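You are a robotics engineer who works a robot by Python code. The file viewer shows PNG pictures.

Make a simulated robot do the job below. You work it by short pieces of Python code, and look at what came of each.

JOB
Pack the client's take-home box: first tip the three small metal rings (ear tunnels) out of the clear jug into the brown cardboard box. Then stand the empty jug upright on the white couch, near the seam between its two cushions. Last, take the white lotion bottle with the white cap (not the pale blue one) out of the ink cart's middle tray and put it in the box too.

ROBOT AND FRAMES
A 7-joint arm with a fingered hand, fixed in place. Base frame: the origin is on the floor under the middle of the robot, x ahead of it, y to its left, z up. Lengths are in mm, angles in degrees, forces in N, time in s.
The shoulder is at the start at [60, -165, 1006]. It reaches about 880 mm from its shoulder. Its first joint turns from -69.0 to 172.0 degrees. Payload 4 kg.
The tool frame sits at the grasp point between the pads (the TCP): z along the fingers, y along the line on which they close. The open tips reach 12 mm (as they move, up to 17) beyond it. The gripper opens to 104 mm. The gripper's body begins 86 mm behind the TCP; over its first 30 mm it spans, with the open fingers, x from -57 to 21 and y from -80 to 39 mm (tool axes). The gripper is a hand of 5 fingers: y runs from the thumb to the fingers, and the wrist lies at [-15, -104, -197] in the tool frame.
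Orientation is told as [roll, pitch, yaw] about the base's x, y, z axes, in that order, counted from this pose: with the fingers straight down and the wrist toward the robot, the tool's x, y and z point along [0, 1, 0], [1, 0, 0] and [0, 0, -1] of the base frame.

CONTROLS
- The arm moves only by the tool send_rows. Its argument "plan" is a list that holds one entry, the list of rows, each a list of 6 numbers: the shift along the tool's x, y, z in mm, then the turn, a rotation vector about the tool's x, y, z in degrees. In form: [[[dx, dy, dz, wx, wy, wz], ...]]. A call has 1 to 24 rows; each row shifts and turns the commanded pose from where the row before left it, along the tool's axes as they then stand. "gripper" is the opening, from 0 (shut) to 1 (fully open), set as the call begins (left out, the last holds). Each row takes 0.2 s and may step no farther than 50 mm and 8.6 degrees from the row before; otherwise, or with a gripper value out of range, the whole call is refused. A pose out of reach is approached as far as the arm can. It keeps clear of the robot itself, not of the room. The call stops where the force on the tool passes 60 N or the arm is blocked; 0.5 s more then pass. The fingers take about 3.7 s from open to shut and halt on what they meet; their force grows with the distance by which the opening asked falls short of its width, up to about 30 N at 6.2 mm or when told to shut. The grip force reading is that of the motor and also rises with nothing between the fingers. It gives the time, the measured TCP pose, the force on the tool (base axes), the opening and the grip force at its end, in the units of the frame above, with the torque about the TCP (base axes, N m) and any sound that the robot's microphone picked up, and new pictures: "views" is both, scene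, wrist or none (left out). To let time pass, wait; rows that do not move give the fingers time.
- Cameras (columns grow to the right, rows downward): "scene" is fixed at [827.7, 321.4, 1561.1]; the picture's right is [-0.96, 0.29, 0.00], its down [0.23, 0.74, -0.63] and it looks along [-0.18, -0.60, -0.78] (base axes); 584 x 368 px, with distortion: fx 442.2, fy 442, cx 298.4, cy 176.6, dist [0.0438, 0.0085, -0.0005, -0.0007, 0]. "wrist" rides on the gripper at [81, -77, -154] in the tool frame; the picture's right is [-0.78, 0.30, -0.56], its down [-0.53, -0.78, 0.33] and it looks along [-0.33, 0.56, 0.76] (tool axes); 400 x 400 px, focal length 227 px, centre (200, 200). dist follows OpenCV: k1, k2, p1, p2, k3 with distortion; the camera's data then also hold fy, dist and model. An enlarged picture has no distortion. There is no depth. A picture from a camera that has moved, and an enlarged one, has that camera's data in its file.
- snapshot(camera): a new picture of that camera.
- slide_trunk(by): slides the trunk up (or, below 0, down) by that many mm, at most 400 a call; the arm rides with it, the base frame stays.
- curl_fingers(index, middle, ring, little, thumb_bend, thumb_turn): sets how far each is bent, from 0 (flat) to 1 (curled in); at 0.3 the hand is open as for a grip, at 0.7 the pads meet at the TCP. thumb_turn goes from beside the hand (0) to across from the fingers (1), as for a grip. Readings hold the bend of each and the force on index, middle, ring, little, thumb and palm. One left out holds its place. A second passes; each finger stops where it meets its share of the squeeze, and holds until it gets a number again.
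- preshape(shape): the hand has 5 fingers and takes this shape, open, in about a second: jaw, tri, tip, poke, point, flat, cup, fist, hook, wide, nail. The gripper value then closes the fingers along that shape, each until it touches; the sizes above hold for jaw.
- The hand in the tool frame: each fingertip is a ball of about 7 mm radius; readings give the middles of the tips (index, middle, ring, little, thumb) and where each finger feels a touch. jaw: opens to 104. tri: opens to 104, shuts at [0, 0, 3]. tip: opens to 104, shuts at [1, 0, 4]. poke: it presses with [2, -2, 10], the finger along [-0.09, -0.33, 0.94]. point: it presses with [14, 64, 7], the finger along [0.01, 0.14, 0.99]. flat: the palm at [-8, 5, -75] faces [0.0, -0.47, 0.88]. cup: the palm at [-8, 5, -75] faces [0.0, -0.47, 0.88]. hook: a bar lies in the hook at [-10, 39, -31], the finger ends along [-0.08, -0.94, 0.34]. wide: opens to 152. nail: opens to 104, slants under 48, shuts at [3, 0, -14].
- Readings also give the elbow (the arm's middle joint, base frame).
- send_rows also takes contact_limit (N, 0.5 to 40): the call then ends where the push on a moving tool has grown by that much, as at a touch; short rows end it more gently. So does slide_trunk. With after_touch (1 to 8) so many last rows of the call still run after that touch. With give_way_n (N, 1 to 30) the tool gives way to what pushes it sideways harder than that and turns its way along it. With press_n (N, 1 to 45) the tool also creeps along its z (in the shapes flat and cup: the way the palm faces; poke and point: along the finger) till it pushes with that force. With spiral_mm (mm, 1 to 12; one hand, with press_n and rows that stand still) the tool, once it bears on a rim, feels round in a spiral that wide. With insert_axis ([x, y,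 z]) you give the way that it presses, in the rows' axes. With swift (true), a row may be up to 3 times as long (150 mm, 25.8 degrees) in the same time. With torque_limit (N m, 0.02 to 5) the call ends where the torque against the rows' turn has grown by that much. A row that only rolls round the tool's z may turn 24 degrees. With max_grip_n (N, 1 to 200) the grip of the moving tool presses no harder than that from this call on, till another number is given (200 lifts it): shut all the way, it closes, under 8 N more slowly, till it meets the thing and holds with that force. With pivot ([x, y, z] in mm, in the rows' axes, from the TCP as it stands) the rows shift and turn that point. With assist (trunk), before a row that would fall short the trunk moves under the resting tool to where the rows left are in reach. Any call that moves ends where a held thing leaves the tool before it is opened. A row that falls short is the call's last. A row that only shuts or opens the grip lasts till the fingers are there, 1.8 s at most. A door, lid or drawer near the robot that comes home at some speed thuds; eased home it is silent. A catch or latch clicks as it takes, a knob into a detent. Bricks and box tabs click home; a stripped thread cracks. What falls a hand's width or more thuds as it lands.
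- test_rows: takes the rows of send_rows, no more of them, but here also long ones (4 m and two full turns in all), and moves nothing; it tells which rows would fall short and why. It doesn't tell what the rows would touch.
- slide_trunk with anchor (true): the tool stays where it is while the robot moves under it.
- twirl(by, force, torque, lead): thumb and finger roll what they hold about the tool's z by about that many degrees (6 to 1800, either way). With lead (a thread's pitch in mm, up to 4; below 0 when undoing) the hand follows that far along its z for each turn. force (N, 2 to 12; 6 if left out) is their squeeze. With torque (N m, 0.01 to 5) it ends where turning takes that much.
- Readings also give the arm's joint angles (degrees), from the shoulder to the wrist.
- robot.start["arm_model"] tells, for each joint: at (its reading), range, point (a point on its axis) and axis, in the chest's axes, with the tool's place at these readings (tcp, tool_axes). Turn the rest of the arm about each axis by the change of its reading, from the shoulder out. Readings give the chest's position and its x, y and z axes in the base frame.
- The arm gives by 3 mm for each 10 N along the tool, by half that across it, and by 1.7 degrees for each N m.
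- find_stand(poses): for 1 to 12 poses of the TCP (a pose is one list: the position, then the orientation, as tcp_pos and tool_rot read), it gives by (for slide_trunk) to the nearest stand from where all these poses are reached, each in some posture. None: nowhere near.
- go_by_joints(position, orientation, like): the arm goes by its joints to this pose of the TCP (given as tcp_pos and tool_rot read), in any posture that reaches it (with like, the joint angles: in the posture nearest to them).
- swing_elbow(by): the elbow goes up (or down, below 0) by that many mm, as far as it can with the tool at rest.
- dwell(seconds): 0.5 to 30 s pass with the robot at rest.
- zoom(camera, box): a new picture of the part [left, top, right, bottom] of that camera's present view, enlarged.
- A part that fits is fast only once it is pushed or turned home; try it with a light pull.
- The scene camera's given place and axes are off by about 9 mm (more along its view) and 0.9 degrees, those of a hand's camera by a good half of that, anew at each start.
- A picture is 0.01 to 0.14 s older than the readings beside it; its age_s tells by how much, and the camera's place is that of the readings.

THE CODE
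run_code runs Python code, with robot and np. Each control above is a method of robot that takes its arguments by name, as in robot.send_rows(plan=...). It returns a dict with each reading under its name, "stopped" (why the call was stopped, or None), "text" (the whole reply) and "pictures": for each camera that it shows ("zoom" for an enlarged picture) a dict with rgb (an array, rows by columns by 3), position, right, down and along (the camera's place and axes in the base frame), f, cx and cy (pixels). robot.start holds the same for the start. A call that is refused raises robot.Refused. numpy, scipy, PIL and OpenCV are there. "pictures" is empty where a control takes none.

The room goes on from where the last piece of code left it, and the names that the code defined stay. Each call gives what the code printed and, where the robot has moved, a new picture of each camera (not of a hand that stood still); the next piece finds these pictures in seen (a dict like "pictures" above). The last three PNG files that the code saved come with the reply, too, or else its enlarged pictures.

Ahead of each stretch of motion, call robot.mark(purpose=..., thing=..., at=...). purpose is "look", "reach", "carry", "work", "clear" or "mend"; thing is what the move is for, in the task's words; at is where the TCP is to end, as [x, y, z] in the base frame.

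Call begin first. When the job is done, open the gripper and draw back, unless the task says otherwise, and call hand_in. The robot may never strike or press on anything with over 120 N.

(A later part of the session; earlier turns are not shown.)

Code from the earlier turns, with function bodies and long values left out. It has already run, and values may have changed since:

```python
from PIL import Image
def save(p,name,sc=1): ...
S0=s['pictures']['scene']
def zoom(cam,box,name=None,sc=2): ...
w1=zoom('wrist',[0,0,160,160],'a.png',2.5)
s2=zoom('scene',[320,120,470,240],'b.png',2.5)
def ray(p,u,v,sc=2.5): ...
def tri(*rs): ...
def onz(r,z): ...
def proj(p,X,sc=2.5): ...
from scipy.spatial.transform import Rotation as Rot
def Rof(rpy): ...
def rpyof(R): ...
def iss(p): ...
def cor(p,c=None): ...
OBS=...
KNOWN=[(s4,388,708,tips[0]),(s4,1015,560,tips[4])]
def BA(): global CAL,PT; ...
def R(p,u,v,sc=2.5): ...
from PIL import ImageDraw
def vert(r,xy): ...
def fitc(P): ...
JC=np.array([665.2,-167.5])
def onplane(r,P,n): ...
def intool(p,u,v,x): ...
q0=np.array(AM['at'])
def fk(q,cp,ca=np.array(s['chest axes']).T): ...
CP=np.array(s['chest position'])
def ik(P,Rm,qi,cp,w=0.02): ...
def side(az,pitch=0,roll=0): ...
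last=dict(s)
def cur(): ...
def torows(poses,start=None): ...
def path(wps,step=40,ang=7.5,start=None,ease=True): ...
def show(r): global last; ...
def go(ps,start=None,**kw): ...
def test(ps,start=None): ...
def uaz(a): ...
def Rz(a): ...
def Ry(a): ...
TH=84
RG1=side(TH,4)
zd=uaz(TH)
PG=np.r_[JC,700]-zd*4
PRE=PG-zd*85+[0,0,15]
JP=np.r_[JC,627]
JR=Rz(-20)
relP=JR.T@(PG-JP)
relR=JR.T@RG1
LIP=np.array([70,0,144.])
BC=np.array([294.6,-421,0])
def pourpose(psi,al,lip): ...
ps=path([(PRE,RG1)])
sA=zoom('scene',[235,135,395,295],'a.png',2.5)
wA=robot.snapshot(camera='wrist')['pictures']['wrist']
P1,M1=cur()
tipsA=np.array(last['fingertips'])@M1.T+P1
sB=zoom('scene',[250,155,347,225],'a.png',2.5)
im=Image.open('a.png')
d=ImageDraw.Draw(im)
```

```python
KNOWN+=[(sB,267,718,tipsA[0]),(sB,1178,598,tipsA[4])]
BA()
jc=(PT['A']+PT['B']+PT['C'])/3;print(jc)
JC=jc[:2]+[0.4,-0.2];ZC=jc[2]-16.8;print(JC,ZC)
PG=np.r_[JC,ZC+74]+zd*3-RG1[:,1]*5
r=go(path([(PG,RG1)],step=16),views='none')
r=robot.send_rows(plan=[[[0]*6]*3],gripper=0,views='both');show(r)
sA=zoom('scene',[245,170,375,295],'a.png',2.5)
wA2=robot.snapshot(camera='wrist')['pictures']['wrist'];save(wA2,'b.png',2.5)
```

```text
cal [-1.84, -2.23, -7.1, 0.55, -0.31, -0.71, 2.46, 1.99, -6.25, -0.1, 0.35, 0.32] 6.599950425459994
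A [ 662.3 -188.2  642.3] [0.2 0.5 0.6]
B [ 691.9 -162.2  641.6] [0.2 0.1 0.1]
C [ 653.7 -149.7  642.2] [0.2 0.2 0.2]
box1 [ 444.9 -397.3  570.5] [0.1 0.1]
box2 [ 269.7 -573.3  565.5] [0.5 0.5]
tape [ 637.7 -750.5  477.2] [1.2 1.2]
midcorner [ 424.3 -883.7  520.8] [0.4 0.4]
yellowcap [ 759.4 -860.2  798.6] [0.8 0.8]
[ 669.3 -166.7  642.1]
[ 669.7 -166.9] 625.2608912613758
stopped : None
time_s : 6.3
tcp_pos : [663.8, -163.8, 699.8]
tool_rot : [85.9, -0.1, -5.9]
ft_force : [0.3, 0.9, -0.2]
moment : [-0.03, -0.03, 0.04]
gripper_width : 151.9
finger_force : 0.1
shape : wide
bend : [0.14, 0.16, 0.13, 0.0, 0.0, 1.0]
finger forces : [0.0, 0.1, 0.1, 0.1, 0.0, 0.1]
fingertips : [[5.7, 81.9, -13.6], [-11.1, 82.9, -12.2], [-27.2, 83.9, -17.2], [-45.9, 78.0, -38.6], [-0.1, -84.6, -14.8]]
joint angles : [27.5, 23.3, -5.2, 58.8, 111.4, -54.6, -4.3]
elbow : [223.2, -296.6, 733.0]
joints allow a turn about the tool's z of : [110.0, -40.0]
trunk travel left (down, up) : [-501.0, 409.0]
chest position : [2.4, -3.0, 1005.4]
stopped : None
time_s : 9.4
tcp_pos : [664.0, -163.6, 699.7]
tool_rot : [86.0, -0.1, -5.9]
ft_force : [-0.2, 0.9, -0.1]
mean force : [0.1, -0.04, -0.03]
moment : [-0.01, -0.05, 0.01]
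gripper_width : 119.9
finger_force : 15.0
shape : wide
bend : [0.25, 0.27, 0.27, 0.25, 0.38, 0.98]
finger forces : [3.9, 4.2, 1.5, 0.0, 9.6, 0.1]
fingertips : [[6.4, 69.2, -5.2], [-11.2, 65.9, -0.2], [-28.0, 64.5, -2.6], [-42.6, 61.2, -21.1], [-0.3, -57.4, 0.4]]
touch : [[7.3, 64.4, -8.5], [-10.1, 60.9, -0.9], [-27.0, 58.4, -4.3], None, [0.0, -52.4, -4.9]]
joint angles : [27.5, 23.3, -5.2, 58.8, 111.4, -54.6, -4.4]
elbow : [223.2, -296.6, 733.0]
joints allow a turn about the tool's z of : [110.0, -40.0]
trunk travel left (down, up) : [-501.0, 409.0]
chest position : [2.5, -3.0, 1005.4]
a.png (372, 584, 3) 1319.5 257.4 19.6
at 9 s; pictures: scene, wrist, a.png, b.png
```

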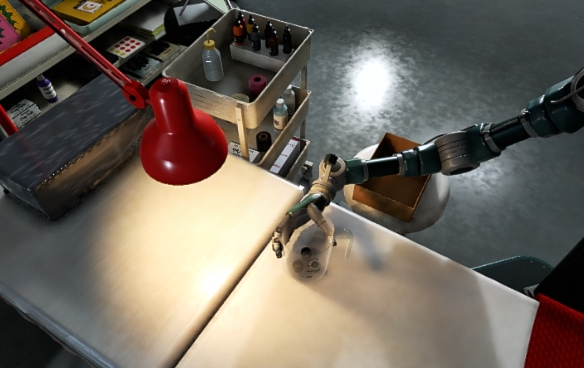

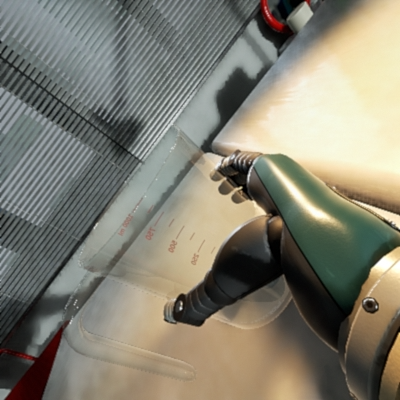

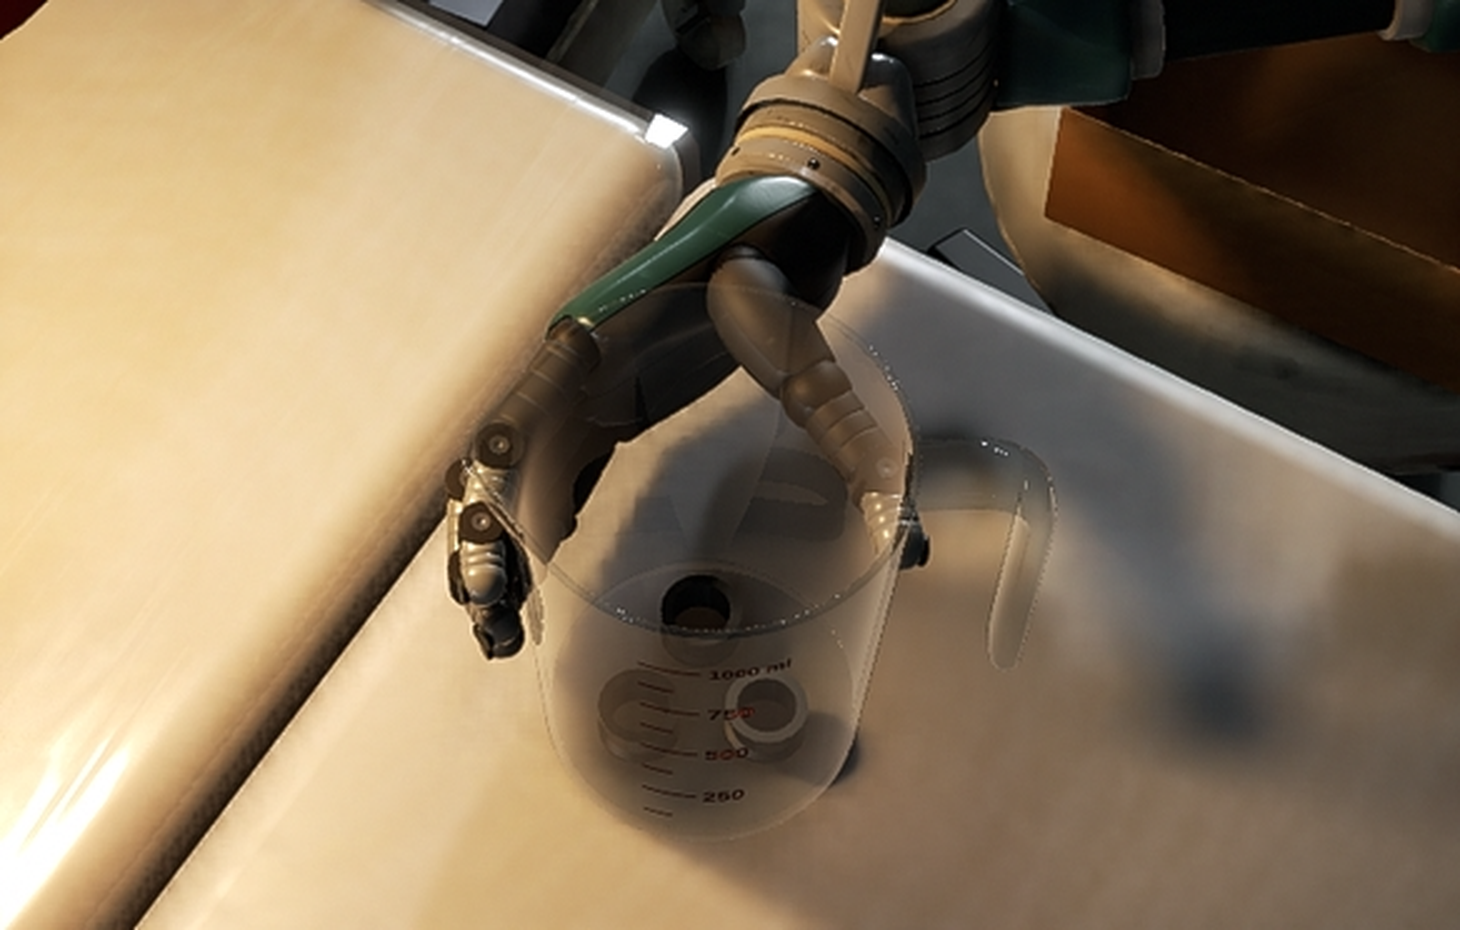

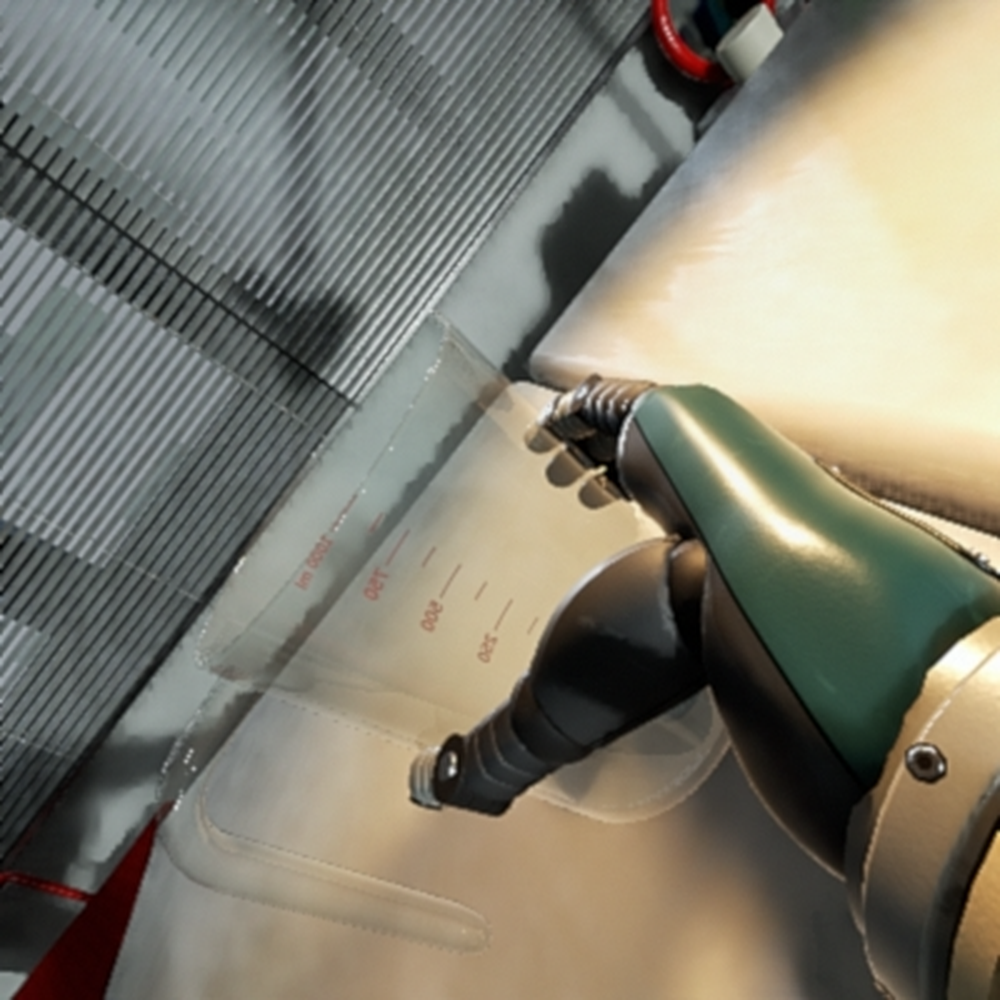

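```python
def jugcurves(o,M):
    t=np.linspace(0,2*np.pi,73)
    rr=58.6+12*np.exp(-(np.minimum(t,2*np.pi-t)/0.25)**2)
    cs=[np.c_[rr*np.cos(t),rr*np.sin(t),0*t+144],np.c_[49.7*np.cos(t),49.7*np.sin(t),0*t],np.array([[-57,0,136],[-85,0,136],[-96,0,122],[-93,0,36]])]
    return [c@M.T+o for c in cs]
def overlay(p,curves,name,sc=2.5):
    save(p,name,sc);im=Image.open(name);d=ImageDraw.Draw(im)
    for c in curves: d.line([tuple(x) for x in proj(cor(p),c,sc)],fill='lime',width=1)
    im.save(name)
JP=np.r_[JC,ZC];JR=Rz(-20)
overlay(sA,jugcurves(JP,JR),'a.png');overlay(wA2,jugcurves(JP,JR),'b.png');overlay(wA,jugcurves(JP,JR),'c.png')
```

```text
at 9 s; pictures: a.png, b.png, c.png
```

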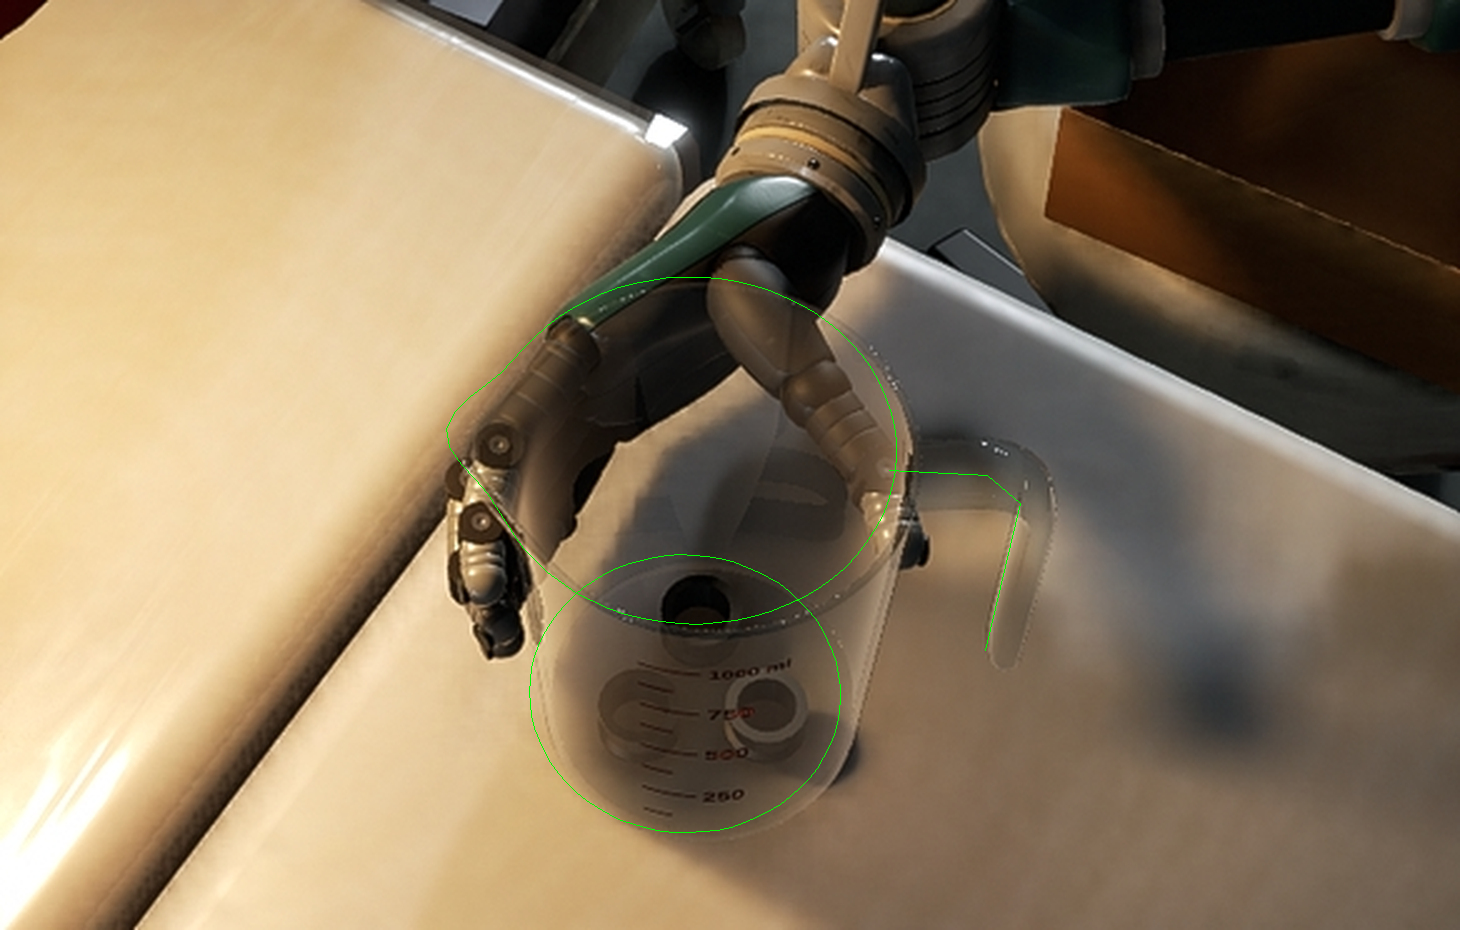

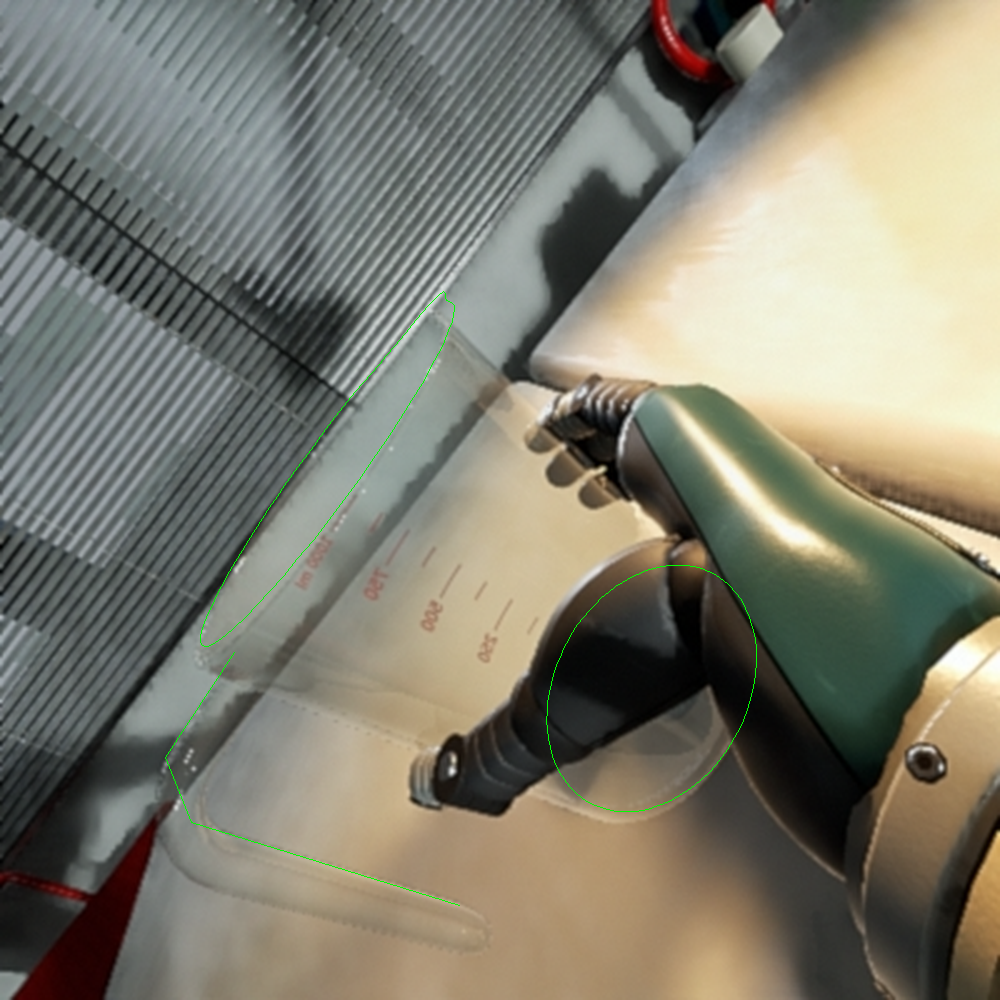

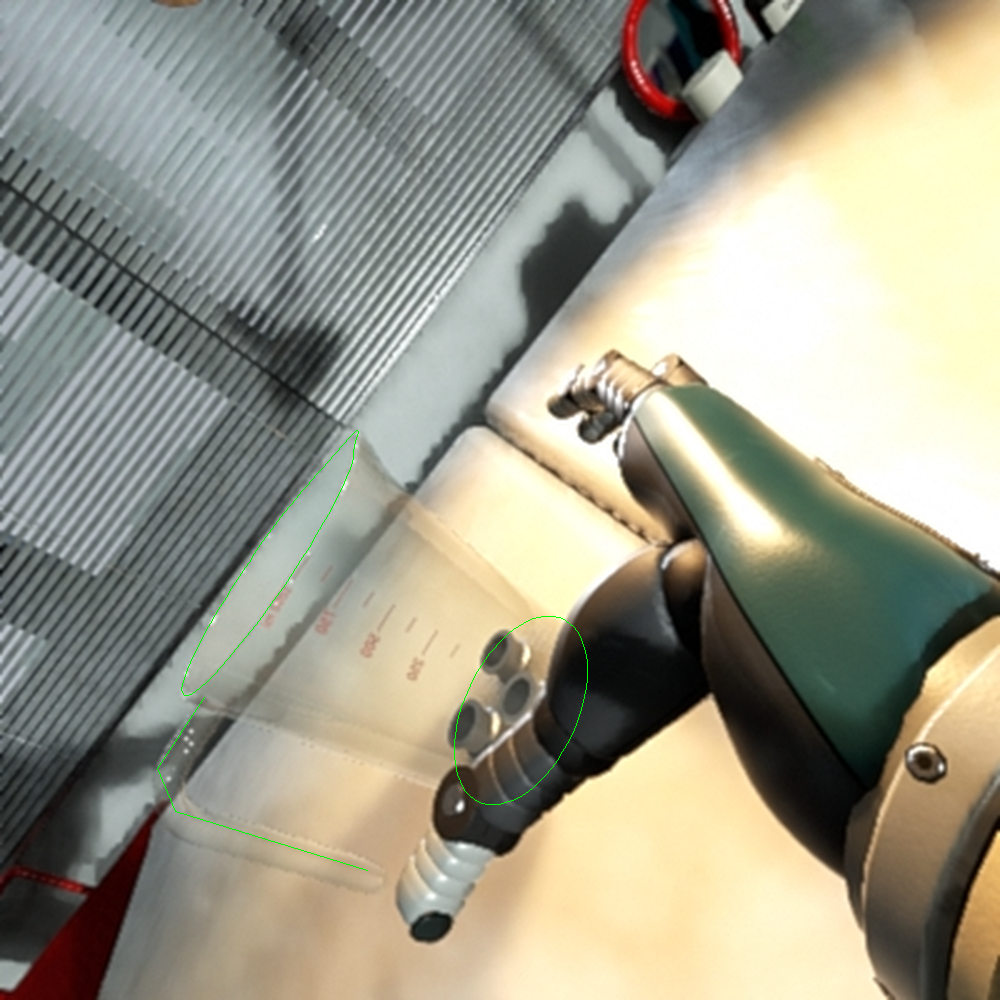

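```python
JP=np.r_[JC+[-4,3.7],ZC];JR=Rz(-22)
PGm,RGm=cur();relP=JR.T@(PGm-JP);relR=JR.T@RGm
zb=(PT['box1'][2]+PT['box2'][2])/2
BX=np.array([onz(R(s2,*uv),zb) for uv in [(425,496),(668,94),(1084,246),(877,684)]]);BC=BX.mean(0)*[1,1,0]
e=(BX[0]-BX[1])+(BX[3]-BX[2]);BA_=np.degrees(np.arctan2(e[1],e[0]));BL=np.linalg.norm(e)/4;BW=np.linalg.norm(BX[0]-BX[3]+BX[1]-BX[2])/4
print(BC,BA_,BL,BW,zb,vert(R(s2,402,610),BX[0,:2]),vert(R(s2,839,797),BX[3,:2]))
def boxdist(X):
    L=(X-BC)@Rz(BA_);a=np.abs(L[:,0])-BL;b=np.abs(L[:,1])-BW
    h=np.where((a<0)&(b<0),-np.maximum(a,b),np.hypot(np.maximum(a,0),np.maximum(b,0)))
    return np.minimum(np.hypot(h,np.maximum(L[:,2]-zb,0)),L[:,2]-(zb-68))
def chain(pts,n=5):
    pts=np.array(pts,float);return np.concatenate([np.linspace(a,b,n) for a,b in zip(pts,pts[1:])])
BODY=np.concatenate([chain([(8,22,-88,16),(0,-30,-125,24)]),chain([(-42,22,-92,16),(-32,-30,-125,24)]),chain([(-15,24,-88,16),(-15,-35,-122,30),(-15,-60,-138,40),(-15,-104,-197,48)]),[(81,-84,-165,28)]])
HJ=np.concatenate([BODY,chain([(14,31,-78,10),(12,52,-42,10),(8,62,-19,9),(6,69,-5,8)]),chain([(-10,36,-74,10),(-11,66,-43,10),(-11,70,-15,9),(-11,66,0,8)]),chain([(-30,33,-77,10),(-29,62,-45,10),(-28,68,-18,9),(-28,64,-3,8)]),chain([(-47,28,-85,10),(-45,55,-60,10),(-44,62,-38,9),(-43,61,-21,8)])])
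def jugof(p,m):
    M=m@relR.T;return p-M@relP,M
def jugpts(o,M):
    c=jugcurves(o,M);return np.concatenate([c[0]*k+c[1]*(1-k) for k in np.linspace(0,1,12)]+[c[2]])
def check(ps,every=3):
    q=np.array(last['joint angles']);cp=np.array(last['chest position'])
    for i,(p,m) in enumerate(ps):
        q,e=ik(p,m,q,cp);pt=fk(q,cp)[2]
        J=jugpts(*jugof(p,m))
        if i%every==0 or i==len(ps)-1: print(i,p,q,'elb',pt[3],'hand %.0f jug %.0f minz %.0f'%((boxdist(HJ[:,:3]@m.T+p)-HJ[:,3]).min(),boxdist(J).min(),J[:,2].min()))
PSI=-42;lipxy=BC-uaz(PSI)*12+uaz(45)*25
wp1=[(PGm+[0,0,35],RGm)]
wp2=[pourpose(-32,8,[500,-300,800]),pourpose(PSI,35,lipxy+uaz(45)*15+[0,0,715]),pourpose(PSI,70,lipxy+[0,0,622])]
wp3=[pourpose(PSI,90,lipxy+[0,0,592]),pourpose(PSI,105,lipxy+[0,0,572]),pourpose(PSI,125,lipxy+[0,0,555])]
ps=path(wp1+wp2+wp3);check(ps,2);test(ps[1::2])
```

```text
[ 295.  -422.2    0. ] 44.81535358726358 122.03376543982935 88.38583551492759 567.9608391591587 (array([ 445.3, -399.8,  496.5]), np.float64(1.6350470619269928)) (array([ 318.9, -273. ,  495.8]), np.float64(0.5244874963078355))
0 [ 664.  -163.6  725.5] [ 27.6  24.9  -5.8  62.6 110.6 -53.6   0.2] elb [ 222.7 -305.2  740.5] hand 142 jug 151 minz 651
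2 [ 656.  -167.   736.7] [ 25.   26.6  -5.7  68.1 109.7 -50.9   5.1] elb [ 208.8 -314.2  737.4] hand 146 jug 161 minz 661
4 [ 614.1 -184.8  739. ] [ 15.4  30.5  -2.6  79.6 109.9 -47.5  11. ] elb [ 159.2 -335.6  727.8] hand 131 jug 162 minz 662
6 [ 542.1 -214.7  740.4] [ -0.4  34.7   5.9  93.4 112.2 -45.2  15.1] elb [  79.7 -358.9  726.7] hand 127 jug 162 minz 662
8 [ 459.3 -247.8  741. ] [-18.6  34.5  19.2 104.5 116.  -46.5  15.4] elb [  -8.5 -361.7  737.2] hand 122 jug 120 minz 661
10 [ 381.7 -274.4  737.2] [-34.6  30.5  30.9 111.4 120.3 -49.7  17.8] elb [ -87.1 -345.5  758.7] hand 103 jug 89 minz 653
12 [ 291.9 -301.   719.8] [-49.   23.3  40.5 113.2 126.2 -56.6  18.2] elb [-159.9 -310.3  792.3] hand 88 jug 65 minz 631
14 [ 241.1 -320.   700.1] [-56.4  20.2  43.4 111.1 129.3 -59.9  21.3] elb [-192.  -293.9  819.2] hand 51 jug 47 minz 610
16 [ 238.  -328.1  683.2] [-58.8  25.1  40.8 107.9 130.8 -59.8  31.9] elb [-188.8 -320.   835.6] hand 26 jug 46 minz 596
18 [ 236.5 -333.6  668.6] [-60.5  30.4  37.9 104.7 133.  -60.5  42.4] elb [-180.2 -346.5  850.3] hand 15 jug 39 minz 589
20 [ 238.8 -341.   664.6] [-62.2  36.1  36.  102.2 136.2 -62.1  53.3] elb [-167.6 -373.5  866.1] hand 11 jug 36 minz 597
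22 [ 250.9 -350.2  663.5] [-62.4  42.3  33.9  99.1 140.1 -64.1  64. ] elb [-146.3 -401.1  877.4] hand 10 jug 35 minz 592
24 [ 262.9 -361.   660.1] [-61.1  48.   31.   94.8 144.3 -67.3  73. ] elb [-122.2 -423.4  884. ] hand 10 jug 33 minz 576
26 [ 275.  -371.9  657. ] [-58.7  52.9  27.5  90.  148.4 -70.9  80.7] elb [ -97.7 -440.6  887.5] hand 12 jug 35 minz 564
28 [ 286.1 -382.   654.5] [-55.5  56.9  23.4  85.4 152.  -74.6  87.2] elb [ -75.2 -452.9  888.6] hand 17 jug 40 minz 557
29 [ 291.2 -386.5  653.4] [-53.7  58.4  21.2  83.2 153.6 -76.3  90. ] elb [ -65.3 -457.3  888.4] hand 21 jug 42 minz 555
15 every row is in reach
fingertips at the last pose, as now bent (base frame): [[275.0, -352.0, 595.0], [268.0, -342.0, 608.0], [256.0, -336.0, 619.0], [232.0, -343.0, 624.0], [303.0, -418.0, 700.0]]
at 9 s; pictures: scene, wrist
```

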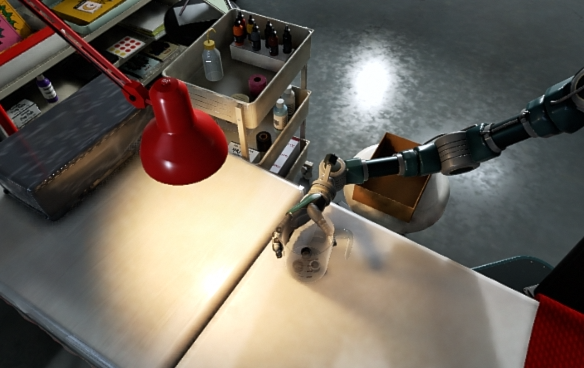

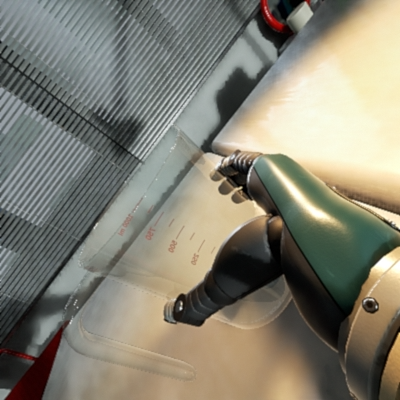

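```python
wp2=[pourpose(-32,8,[500,-300,805]),pourpose(PSI,35,lipxy+uaz(45)*25+[0,0,720]),pourpose(PSI,65,lipxy+[0,0,640])]
robot.mark(purpose='carry',thing='clear jug',at=[float(x) for x in wp2[-1][0]])
r=go(path(wp1,step=12))
if r['stopped'] is None and r['finger forces'][4]>6 and abs(r['gripper_width']-119.9)<4 and r['ft_force'][2]<-0.5:
    r=go(path(wp2,step=32,ang=6),views='both')
sA=zoom('scene',[330,110,490,250],'a.png',2.5)
wA3=robot.snapshot(camera='wrist')['pictures']['wrist']
overlay(sA,jugcurves(*jugof(*cur())),'a.png');overlay(wA3,jugcurves(*jugof(*cur()))+[np.r_[BX,BX[:1]]],'b.png')
```

```text
stopped : None
time_s : 10.6
tcp_pos : [662.3, -162.8, 735.0]
tool_rot : [85.9, -0.1, -5.9]
ft_force : [-0.2, -0.5, -2.2]
moment : [-0.02, 0.01, 0.02]
gripper_width : 117.7
finger_force : 23.7
shape : wide
bend : [0.25, 0.27, 0.28, 0.25, 0.38, 0.98]
finger forces : [8.6, 7.4, 2.8, 0.0, 18.7, 0.0]
fingertips : [[5.5, 69.3, -3.9], [-11.7, 65.1, 1.1], [-27.7, 63.1, -2.1], [-42.6, 61.2, -21.1], [-1.0, -57.1, 1.2]]
touch : [[6.6, 64.0, -9.1], [-11.3, 60.8, 1.0], [-26.9, 58.1, -4.0], None, [0.1, -52.4, -5.4]]
joint angles : [27.1, 25.5, -6.1, 65.6, 109.4, -52.5, 3.0]
elbow : [216.7, -312.1, 740.8]
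joints allow a turn about the tool's z of : [110.0, -50.0]
trunk travel left (down, up) : [-501.0, 409.0]
chest position : [2.6, -3.0, 1005.4]
stopped : None
time_s : 16.4
tcp_pos : [233.7, -334.4, 676.1]
tool_rot : [116.7, 60.3, -8.0]
ft_force : [-0.3, 0.0, -1.9]
moment : [-0.04, -0.05, 0.0]
gripper_width : 104.5
finger_force : 30.1
shape : wide
bend : [0.26, 0.27, 0.28, 0.25, 0.38, 0.98]
finger forces : [14.0, 11.4, 5.0, 0.0, 28.7, 0.0]
fingertips : [[5.9, 68.0, -4.5], [-11.3, 65.2, 0.7], [-27.7, 63.1, -2.1], [-43.7, 61.0, -21.8], [-1.0, -57.1, 1.2]]
touch : [[7.8, 63.2, -9.3], [-11.4, 60.9, 1.0], [-26.7, 59.2, -3.8], None, [-0.9, -52.1, -6.4]]
joint angles : [-53.8, 22.1, 44.1, 106.7, 121.4, -69.5, 53.4]
elbow : [-180.4, -308.0, 810.5]
joints allow a turn about the tool's z of : [120.0, -140.0]
trunk travel left (down, up) : [-501.0, 409.0]
chest position : [-0.9, -3.9, 1006.1]
a.png (372, 584, 3) 1176.6 -3.0 176.9
at 16 s; pictures: scene, wrist, a.png, b.png
```

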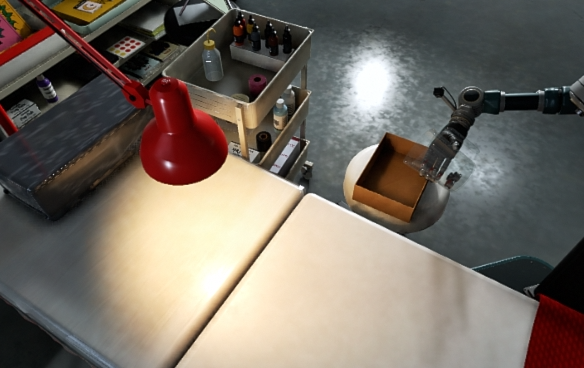

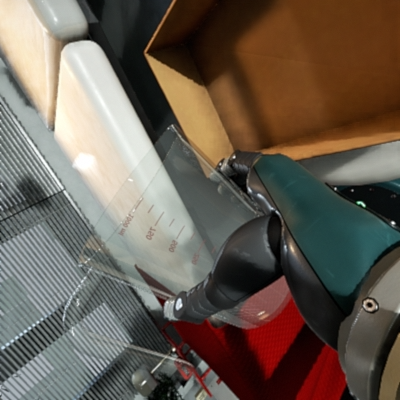

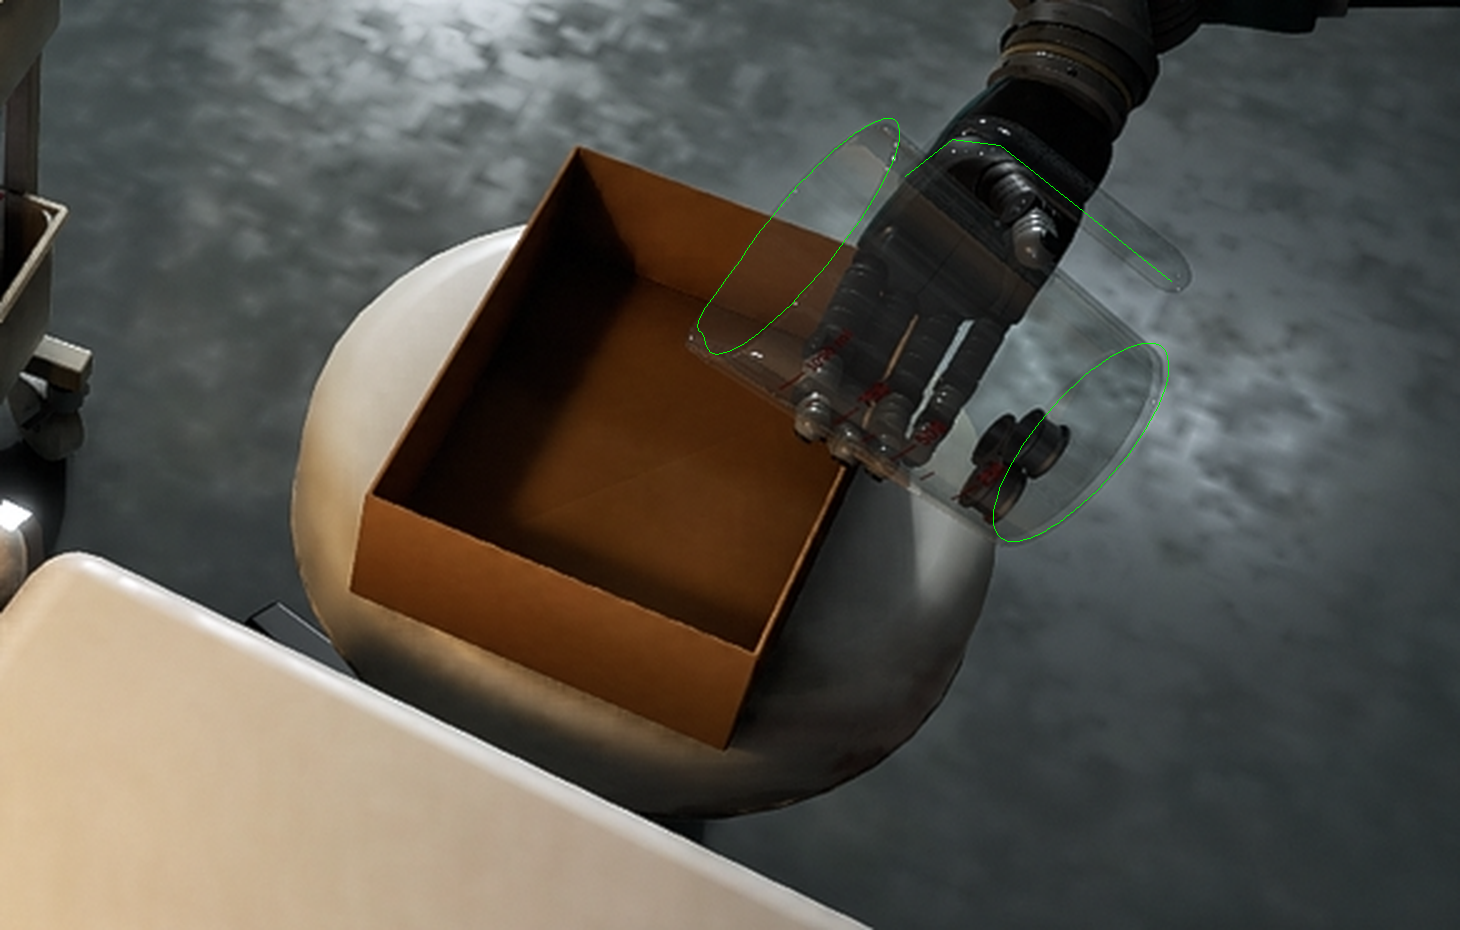

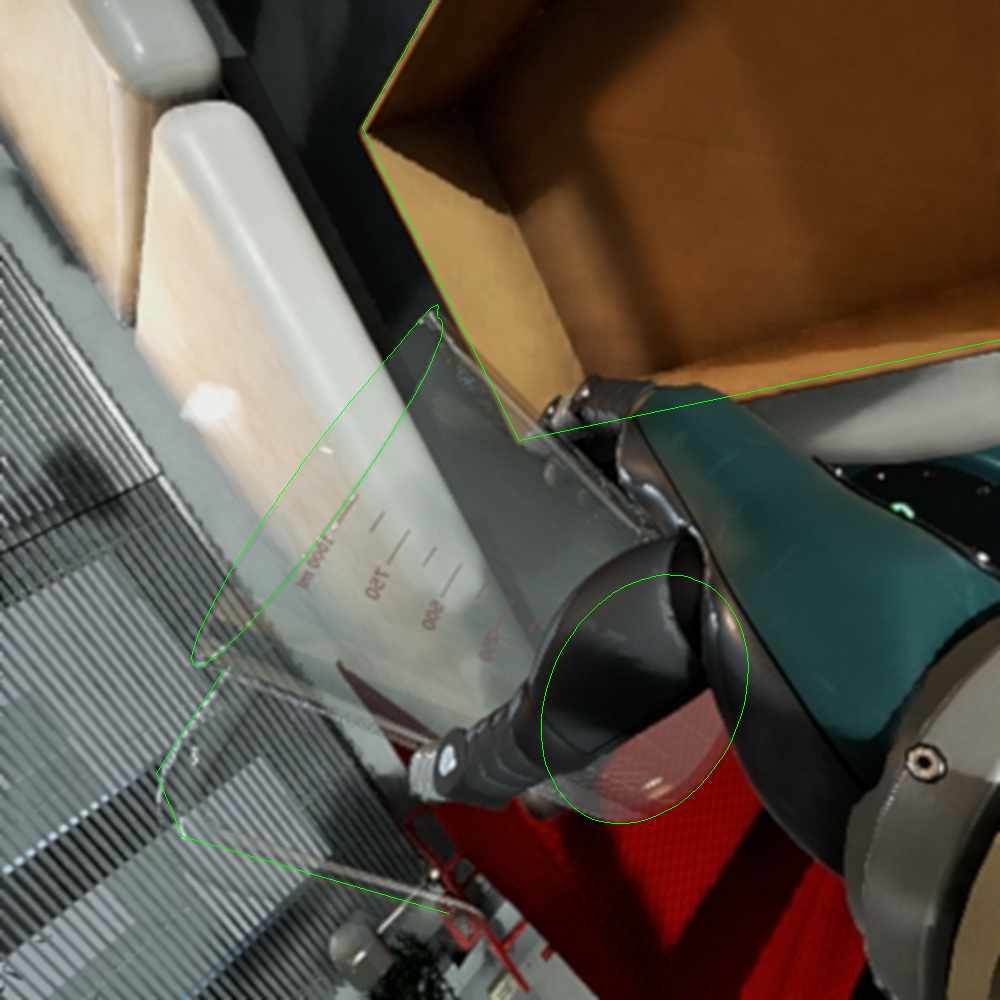

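```python
lipxy=BC-uaz(PSI)*18+uaz(45)*25
wp3=[pourpose(PSI,88,lipxy+[0,0,598]),pourpose(PSI,104,lipxy+[0,0,574]),pourpose(PSI,120,lipxy+[0,0,554])]
ps=path(wp3,step=10,ang=3.0);check(ps,3)
robot.mark(purpose='work',thing='three metal rings out of the clear jug into the cardboard box',at=[float(x) for x in wp3[-1][0]])
r=go(ps+[ps[-1]]*2,views='both')
sA=zoom('scene',[330,110,490,250],'a.png',2.5)
wA4=robot.snapshot(camera='wrist')['pictures']['wrist'];save(wA4,'b.png',2.5)
```

```text
0 [ 234.1 -334.8  675.4] [-53.5  23.1  43.7 105.5 121.9 -70.   54.8] elb [-179.9 -311.1  811.7] hand 22 jug 47 minz 599
3 [ 236.9 -337.5  672.4] [-54.1  26.1  42.4 104.2 123.2 -70.6  61.2] elb [-175.5 -326.2  818.4] hand 20 jug 44 minz 603
6 [ 242.3 -342.5  668.6] [-54.3  30.   40.5 102.  125.2 -71.8  69. ] elb [-166.4 -345.9  825.5] hand 15 jug 39 minz 605
9 [ 250.5 -349.9  664.4] [-53.7  34.4  38.3  98.8 127.9 -73.6  77.2] elb [-152.5 -367.3  831.5] hand 13 jug 34 minz 588
12 [ 261.7 -359.9  659.9] [-52.1  39.1  35.5  94.5 131.2 -75.9  85. ] elb [-133.8 -388.1  835.4] hand 11 jug 32 minz 573
15 [ 272.  -369.3  655. ] [-49.8  43.   32.5  90.1 134.3 -78.4  91.4] elb [-114.9 -404.3  837.2] hand 11 jug 31 minz 561
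18 [ 280.4 -376.8  650.6] [-47.4  45.7  29.6  86.3 136.7 -80.6  96.1] elb [ -99.1 -415.1  837.4] hand 11 jug 32 minz 553
stopped : None
time_s : 20.9
tcp_pos : [280.8, -375.9, 651.1]
tool_rot : [-119.1, 56.3, 108.5]
ft_force : [-0.1, 0.6, -1.9]
mean force : [-0.15, -0.1, -1.19]
moment : [-0.03, 0.03, -0.01]
gripper_width : 116.3
finger_force : 29.8
shape : wide
bend : [0.26, 0.27, 0.28, 0.25, 0.38, 0.98]
finger forces : [12.6, 10.0, 4.5, 0.1, 25.9, 0.1]
fingertips : [[6.2, 68.7, -4.3], [-11.3, 65.2, 0.7], [-27.7, 63.1, -2.1], [-43.7, 61.0, -21.8], [0.8, -56.5, 0.5]]
touch : [[7.3, 61.8, -7.6], [-10.8, 61.0, 1.4], [-26.6, 57.4, -3.7], None, [0.0, -51.2, -6.8]]
joint angles : [-46.3, 43.2, 31.8, 87.6, 133.1, -82.1, 98.9]
elbow : [-103.4, -405.4, 828.9]
joints allow a turn about the tool's z of : [60.0, -200.0]
trunk travel left (down, up) : [-501.0, 409.0]
chest position : [-1.1, -5.0, 1004.4]
heard : thud
a.png (372, 584, 3) 1176.6 -3.0 176.9
at 21 s; pictures: scene, wrist, a.png, b.png
```

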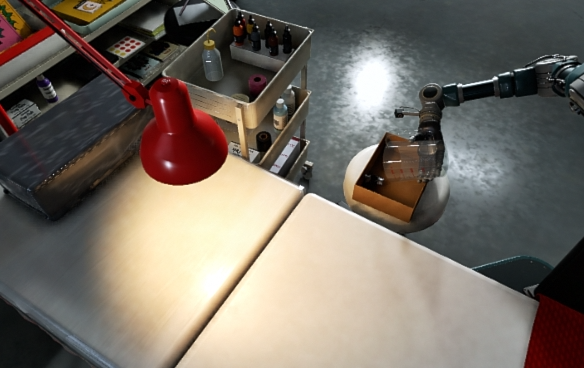

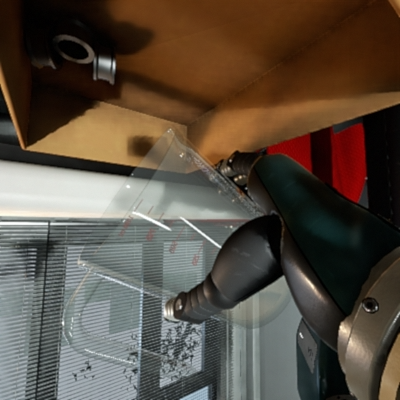

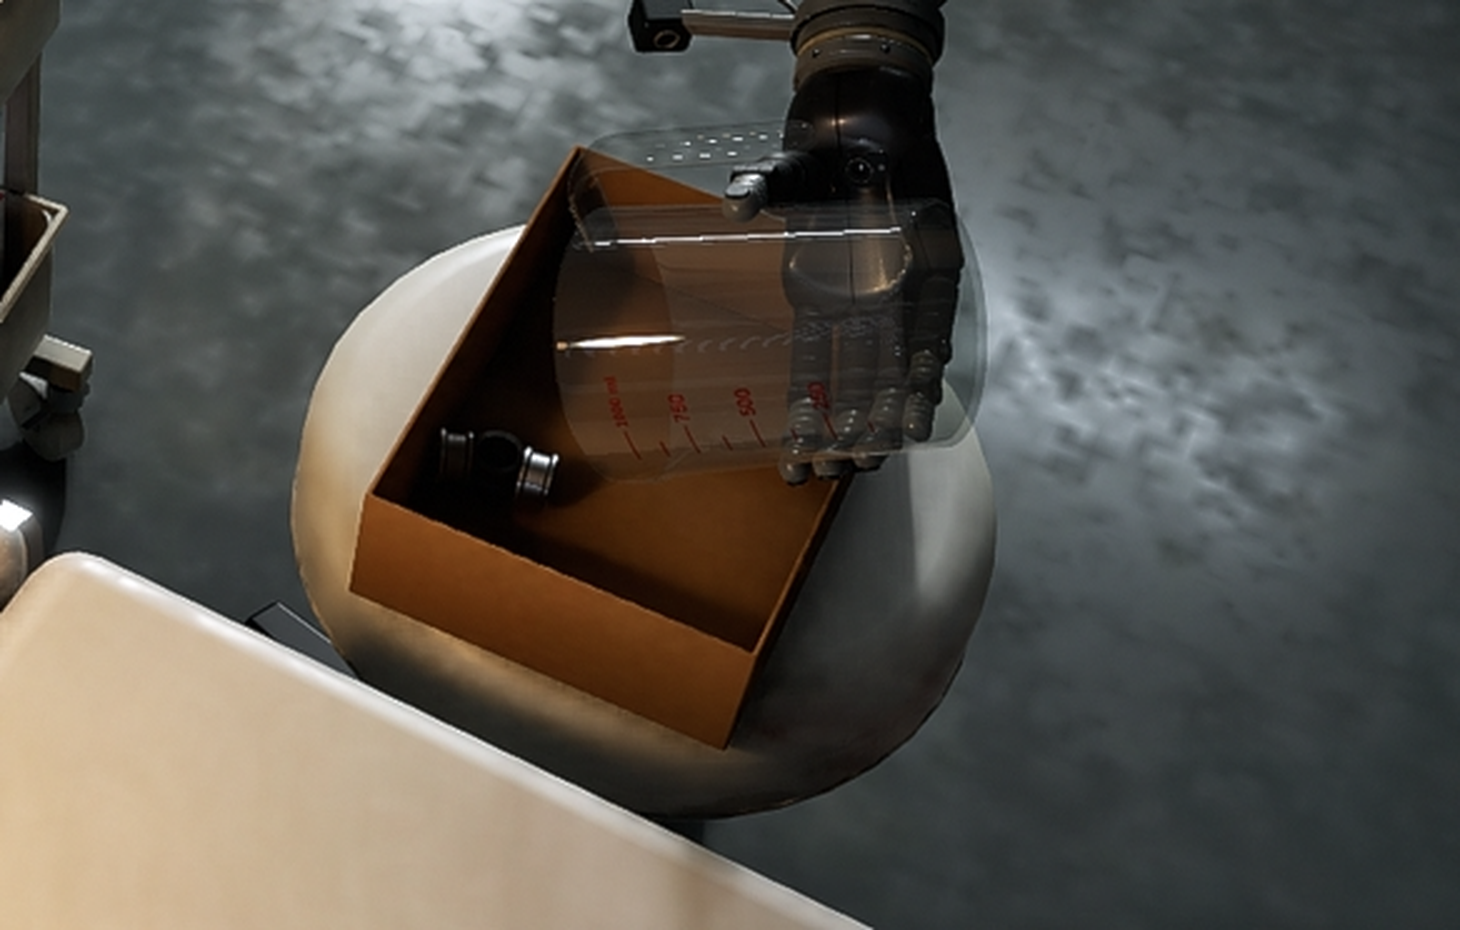

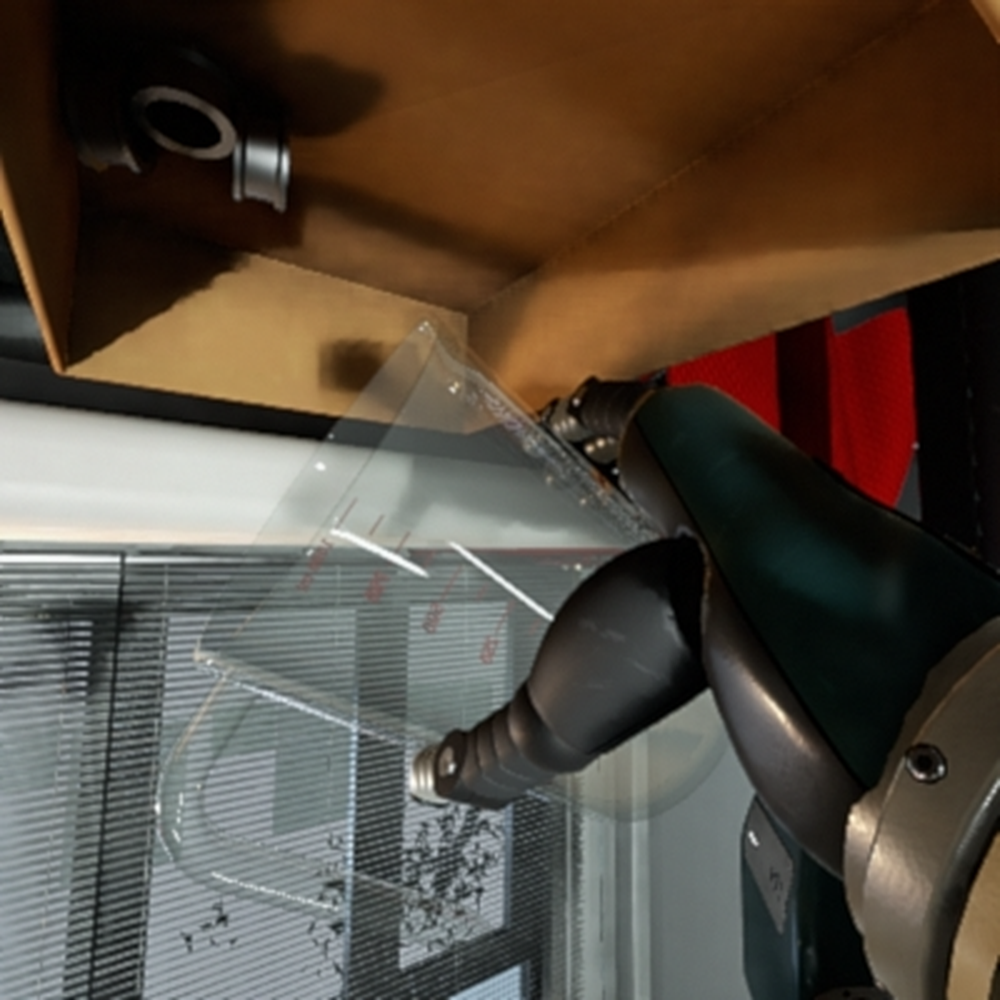

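```python
SE=np.array([onz(R(S0,*uv),619) for uv in [(760,485),(600,690),(440,912)]]+[onz(R(w1,*uv),619) for uv in [(482,10),(600,480),(690,830)]])[:,:2]
sm=SE.mean(0);sd=np.linalg.svd(SE-sm)[2][0];sd*=np.sign(sd[0]);sn=np.array([-sd[1],sd[0]])
print(sm,np.round(sd,3).tolist(),(SE-sm)@sn,(JC-sm)@sn)
JT=JC+sn*(82-(JC-sm)@sn)-sd*8;print(JT)
JR2=Rz(-26);PT_=np.r_[JT,ZC]+JR2@relP;RT=JR2@relR
wp=[pourpose(PSI,90,lipxy+[10,0,625]),pourpose(-38,40,[430,-345,770]),(PT_+[-60,-25,45],RT),(PT_+[0,0,10],RT)]
ps=path(wp,step=36,ang=7);check(ps,2)
robot.mark(purpose='carry',thing='empty jug to the couch near the seam',at=[float(x) for x in PT_])
r=go(ps)
if r['stopped'] is None:
    r=go([(PT_+[0,0,z],RT) for z in (7,4,2,0,-1.5,-3,-4.5)],contact_limit=2.5,views='both')
sA=zoom('scene',[245,170,375,295]);wA5=robot.snapshot(camera='wrist')['pictures']['wrist']
overlay(sA,jugcurves(np.r_[JT,ZC],JR2),'a.png');overlay(wA5,jugcurves(np.r_[JT,ZC],JR2),'b.png')
```

```text
[ 763.8 -225.4] [0.742, 0.671] [-2.1 -4.6  2.5 -0.6  1.9  2.8] 106.48313628513353
[ 680.2 -190.4]
0 [ 273.7 -372.   658. ] [-48.   41.6  34.2  90.1 132.  -81.2  96.2] elb [-114.  -399.9  826.8] hand 16 jug 35 minz 563
2 [ 262.1 -362.   674.4] [-51.4  37.1  39.3  96.8 128.7 -78.5  89.7] elb [-137.9 -381.1  827.8] hand 26 jug 46 minz 587
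4 [ 257.  -349.   693.3] [-53.1  32.1  43.5 103.7 125.1 -75.2  82.2] elb [-157.4 -358.2  824.1] hand 40 jug 64 minz 619
6 [ 265.  -332.6  716.3] [-52.2  28.2  46.1 110.2 121.5 -71.9  74.2] elb [-164.5 -339.1  813.7] hand 62 jug 86 minz 651
8 [ 293.3 -313.1  742.8] [-48.1  26.6  46.4 116.2 116.9 -67.   67.5] elb [-154.  -330.8  795.2] hand 84 jug 100 minz 663
10 [ 334.4 -292.4  760.8] [-41.1  26.6  43.  119.4 110.9 -61.2  59.9] elb [-126.4 -330.1  770. ] hand 106 jug 104 minz 672
12 [ 386.5 -272.3  762. ] [-30.4  27.7  35.4 116.5 106.  -57.4  50.4] elb [ -77.4 -334.   741. ] hand 112 jug 110 minz 672
14 [ 465.5 -253.5  758.7] [-13.9  29.2  24.4 106.6 102.1 -55.5  40.2] elb [   5.5 -338.8  715.7] hand 130 jug 135 minz 671
16 [ 548.2 -235.2  752.8] [  3.5  27.3  15.2  92.1 100.1 -56.3  26.3] elb [  95.8 -326.5  706.4] hand 141 jug 171 minz 671
18 [ 614.8 -216.9  745.3] [ 17.5  23.7  10.2  76.5  99.9 -58.7  10.3] elb [ 170.3 -305.9  714.8] hand 131 jug 170 minz 670
20 [ 660.7 -198.8  723. ] [ 26.1  20.2   7.5  63.   99.4 -58.7   2.3] elb [ 216.1 -285.7  727.3] hand 127 jug 149 minz 649
21 [ 678.5 -190.7  709.7] [ 29.8  18.6   7.   56.   99.5 -58.8  -2.2] elb [ 235.4 -276.3  735.2] hand 126 jug 135 minz 635
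stopped : None
time_s : 26.5
tcp_pos : [678.2, -191.8, 709.2]
tool_rot : [86.2, -0.1, -9.7]
ft_force : [0.3, -0.2, -0.9]
moment : [-0.02, 0.0, 0.01]
gripper_width : 116.5
finger_force : 29.7
shape : wide
bend : [0.26, 0.27, 0.28, 0.25, 0.38, 0.98]
finger forces : [12.8, 9.9, 3.7, 0.0, 26.6, 0.0]
fingertips : [[6.2, 68.7, -4.3], [-11.3, 65.2, 0.7], [-28.2, 63.3, -1.0], [-43.7, 61.0, -21.8], [-1.4, -57.1, 1.5]]
touch : [[7.2, 62.5, -7.5], [-11.1, 61.1, 0.7], [-26.4, 57.4, -3.5], None, [0.2, -51.6, -6.7]]
joint angles : [28.9, 18.0, 8.4, 57.5, 98.3, -59.6, -1.6]
elbow : [233.9, -272.6, 735.2]
joints allow a turn about the tool's z of : [100.0, -30.0]
trunk travel left (down, up) : [-501.0, 409.0]
chest position : [2.4, -2.7, 1006.3]
stopped : stopped in row 7: the force on the tool changed by as much as was asked; the commanded pose now lies on the row's line, as far along as the tool got
time_s : 28.4
tcp_pos : [678.1, -190.6, 700.3]
tool_rot : [85.8, -0.2, -10.2]
ft_force : [0.2, 0.1, 1.0]
moment : [0.0, -0.07, 0.01]
gripper_width : 116.5
finger_force : 30.2
shape : wide
bend : [0.26, 0.27, 0.28, 0.25, 0.38, 0.97]
finger forces : [12.6, 9.9, 4.0, 0.0, 26.8, 0.0]
fingertips : [[6.2, 68.7, -4.3], [-11.3, 65.2, 0.7], [-28.2, 63.3, -1.0], [-43.7, 61.0, -21.8], [-0.5, -57.1, 1.6]]
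touch : [[7.2, 62.4, -8.2], [-9.6, 59.9, 0.9], [-26.9, 57.9, -4.0], None, [1.1, -51.4, -7.0]]
joint angles : [28.9, 17.4, 8.6, 56.0, 98.3, -59.3, -3.5]
elbow : [232.6, -271.4, 731.5]
joints allow a turn about the tool's z of : [100.0, -30.0]
trunk travel left (down, up) : [-501.0, 409.0]
chest position : [2.2, -2.6, 1006.3]
stopped in row 7 : the force on the tool changed by as much as was asked; the commanded pose now lies on the row's line, as far along as the tool got
None (372, 584, 3) 1319.5 257.4 19.6
at 28 s; pictures: scene, wrist, a.png, b.png
```

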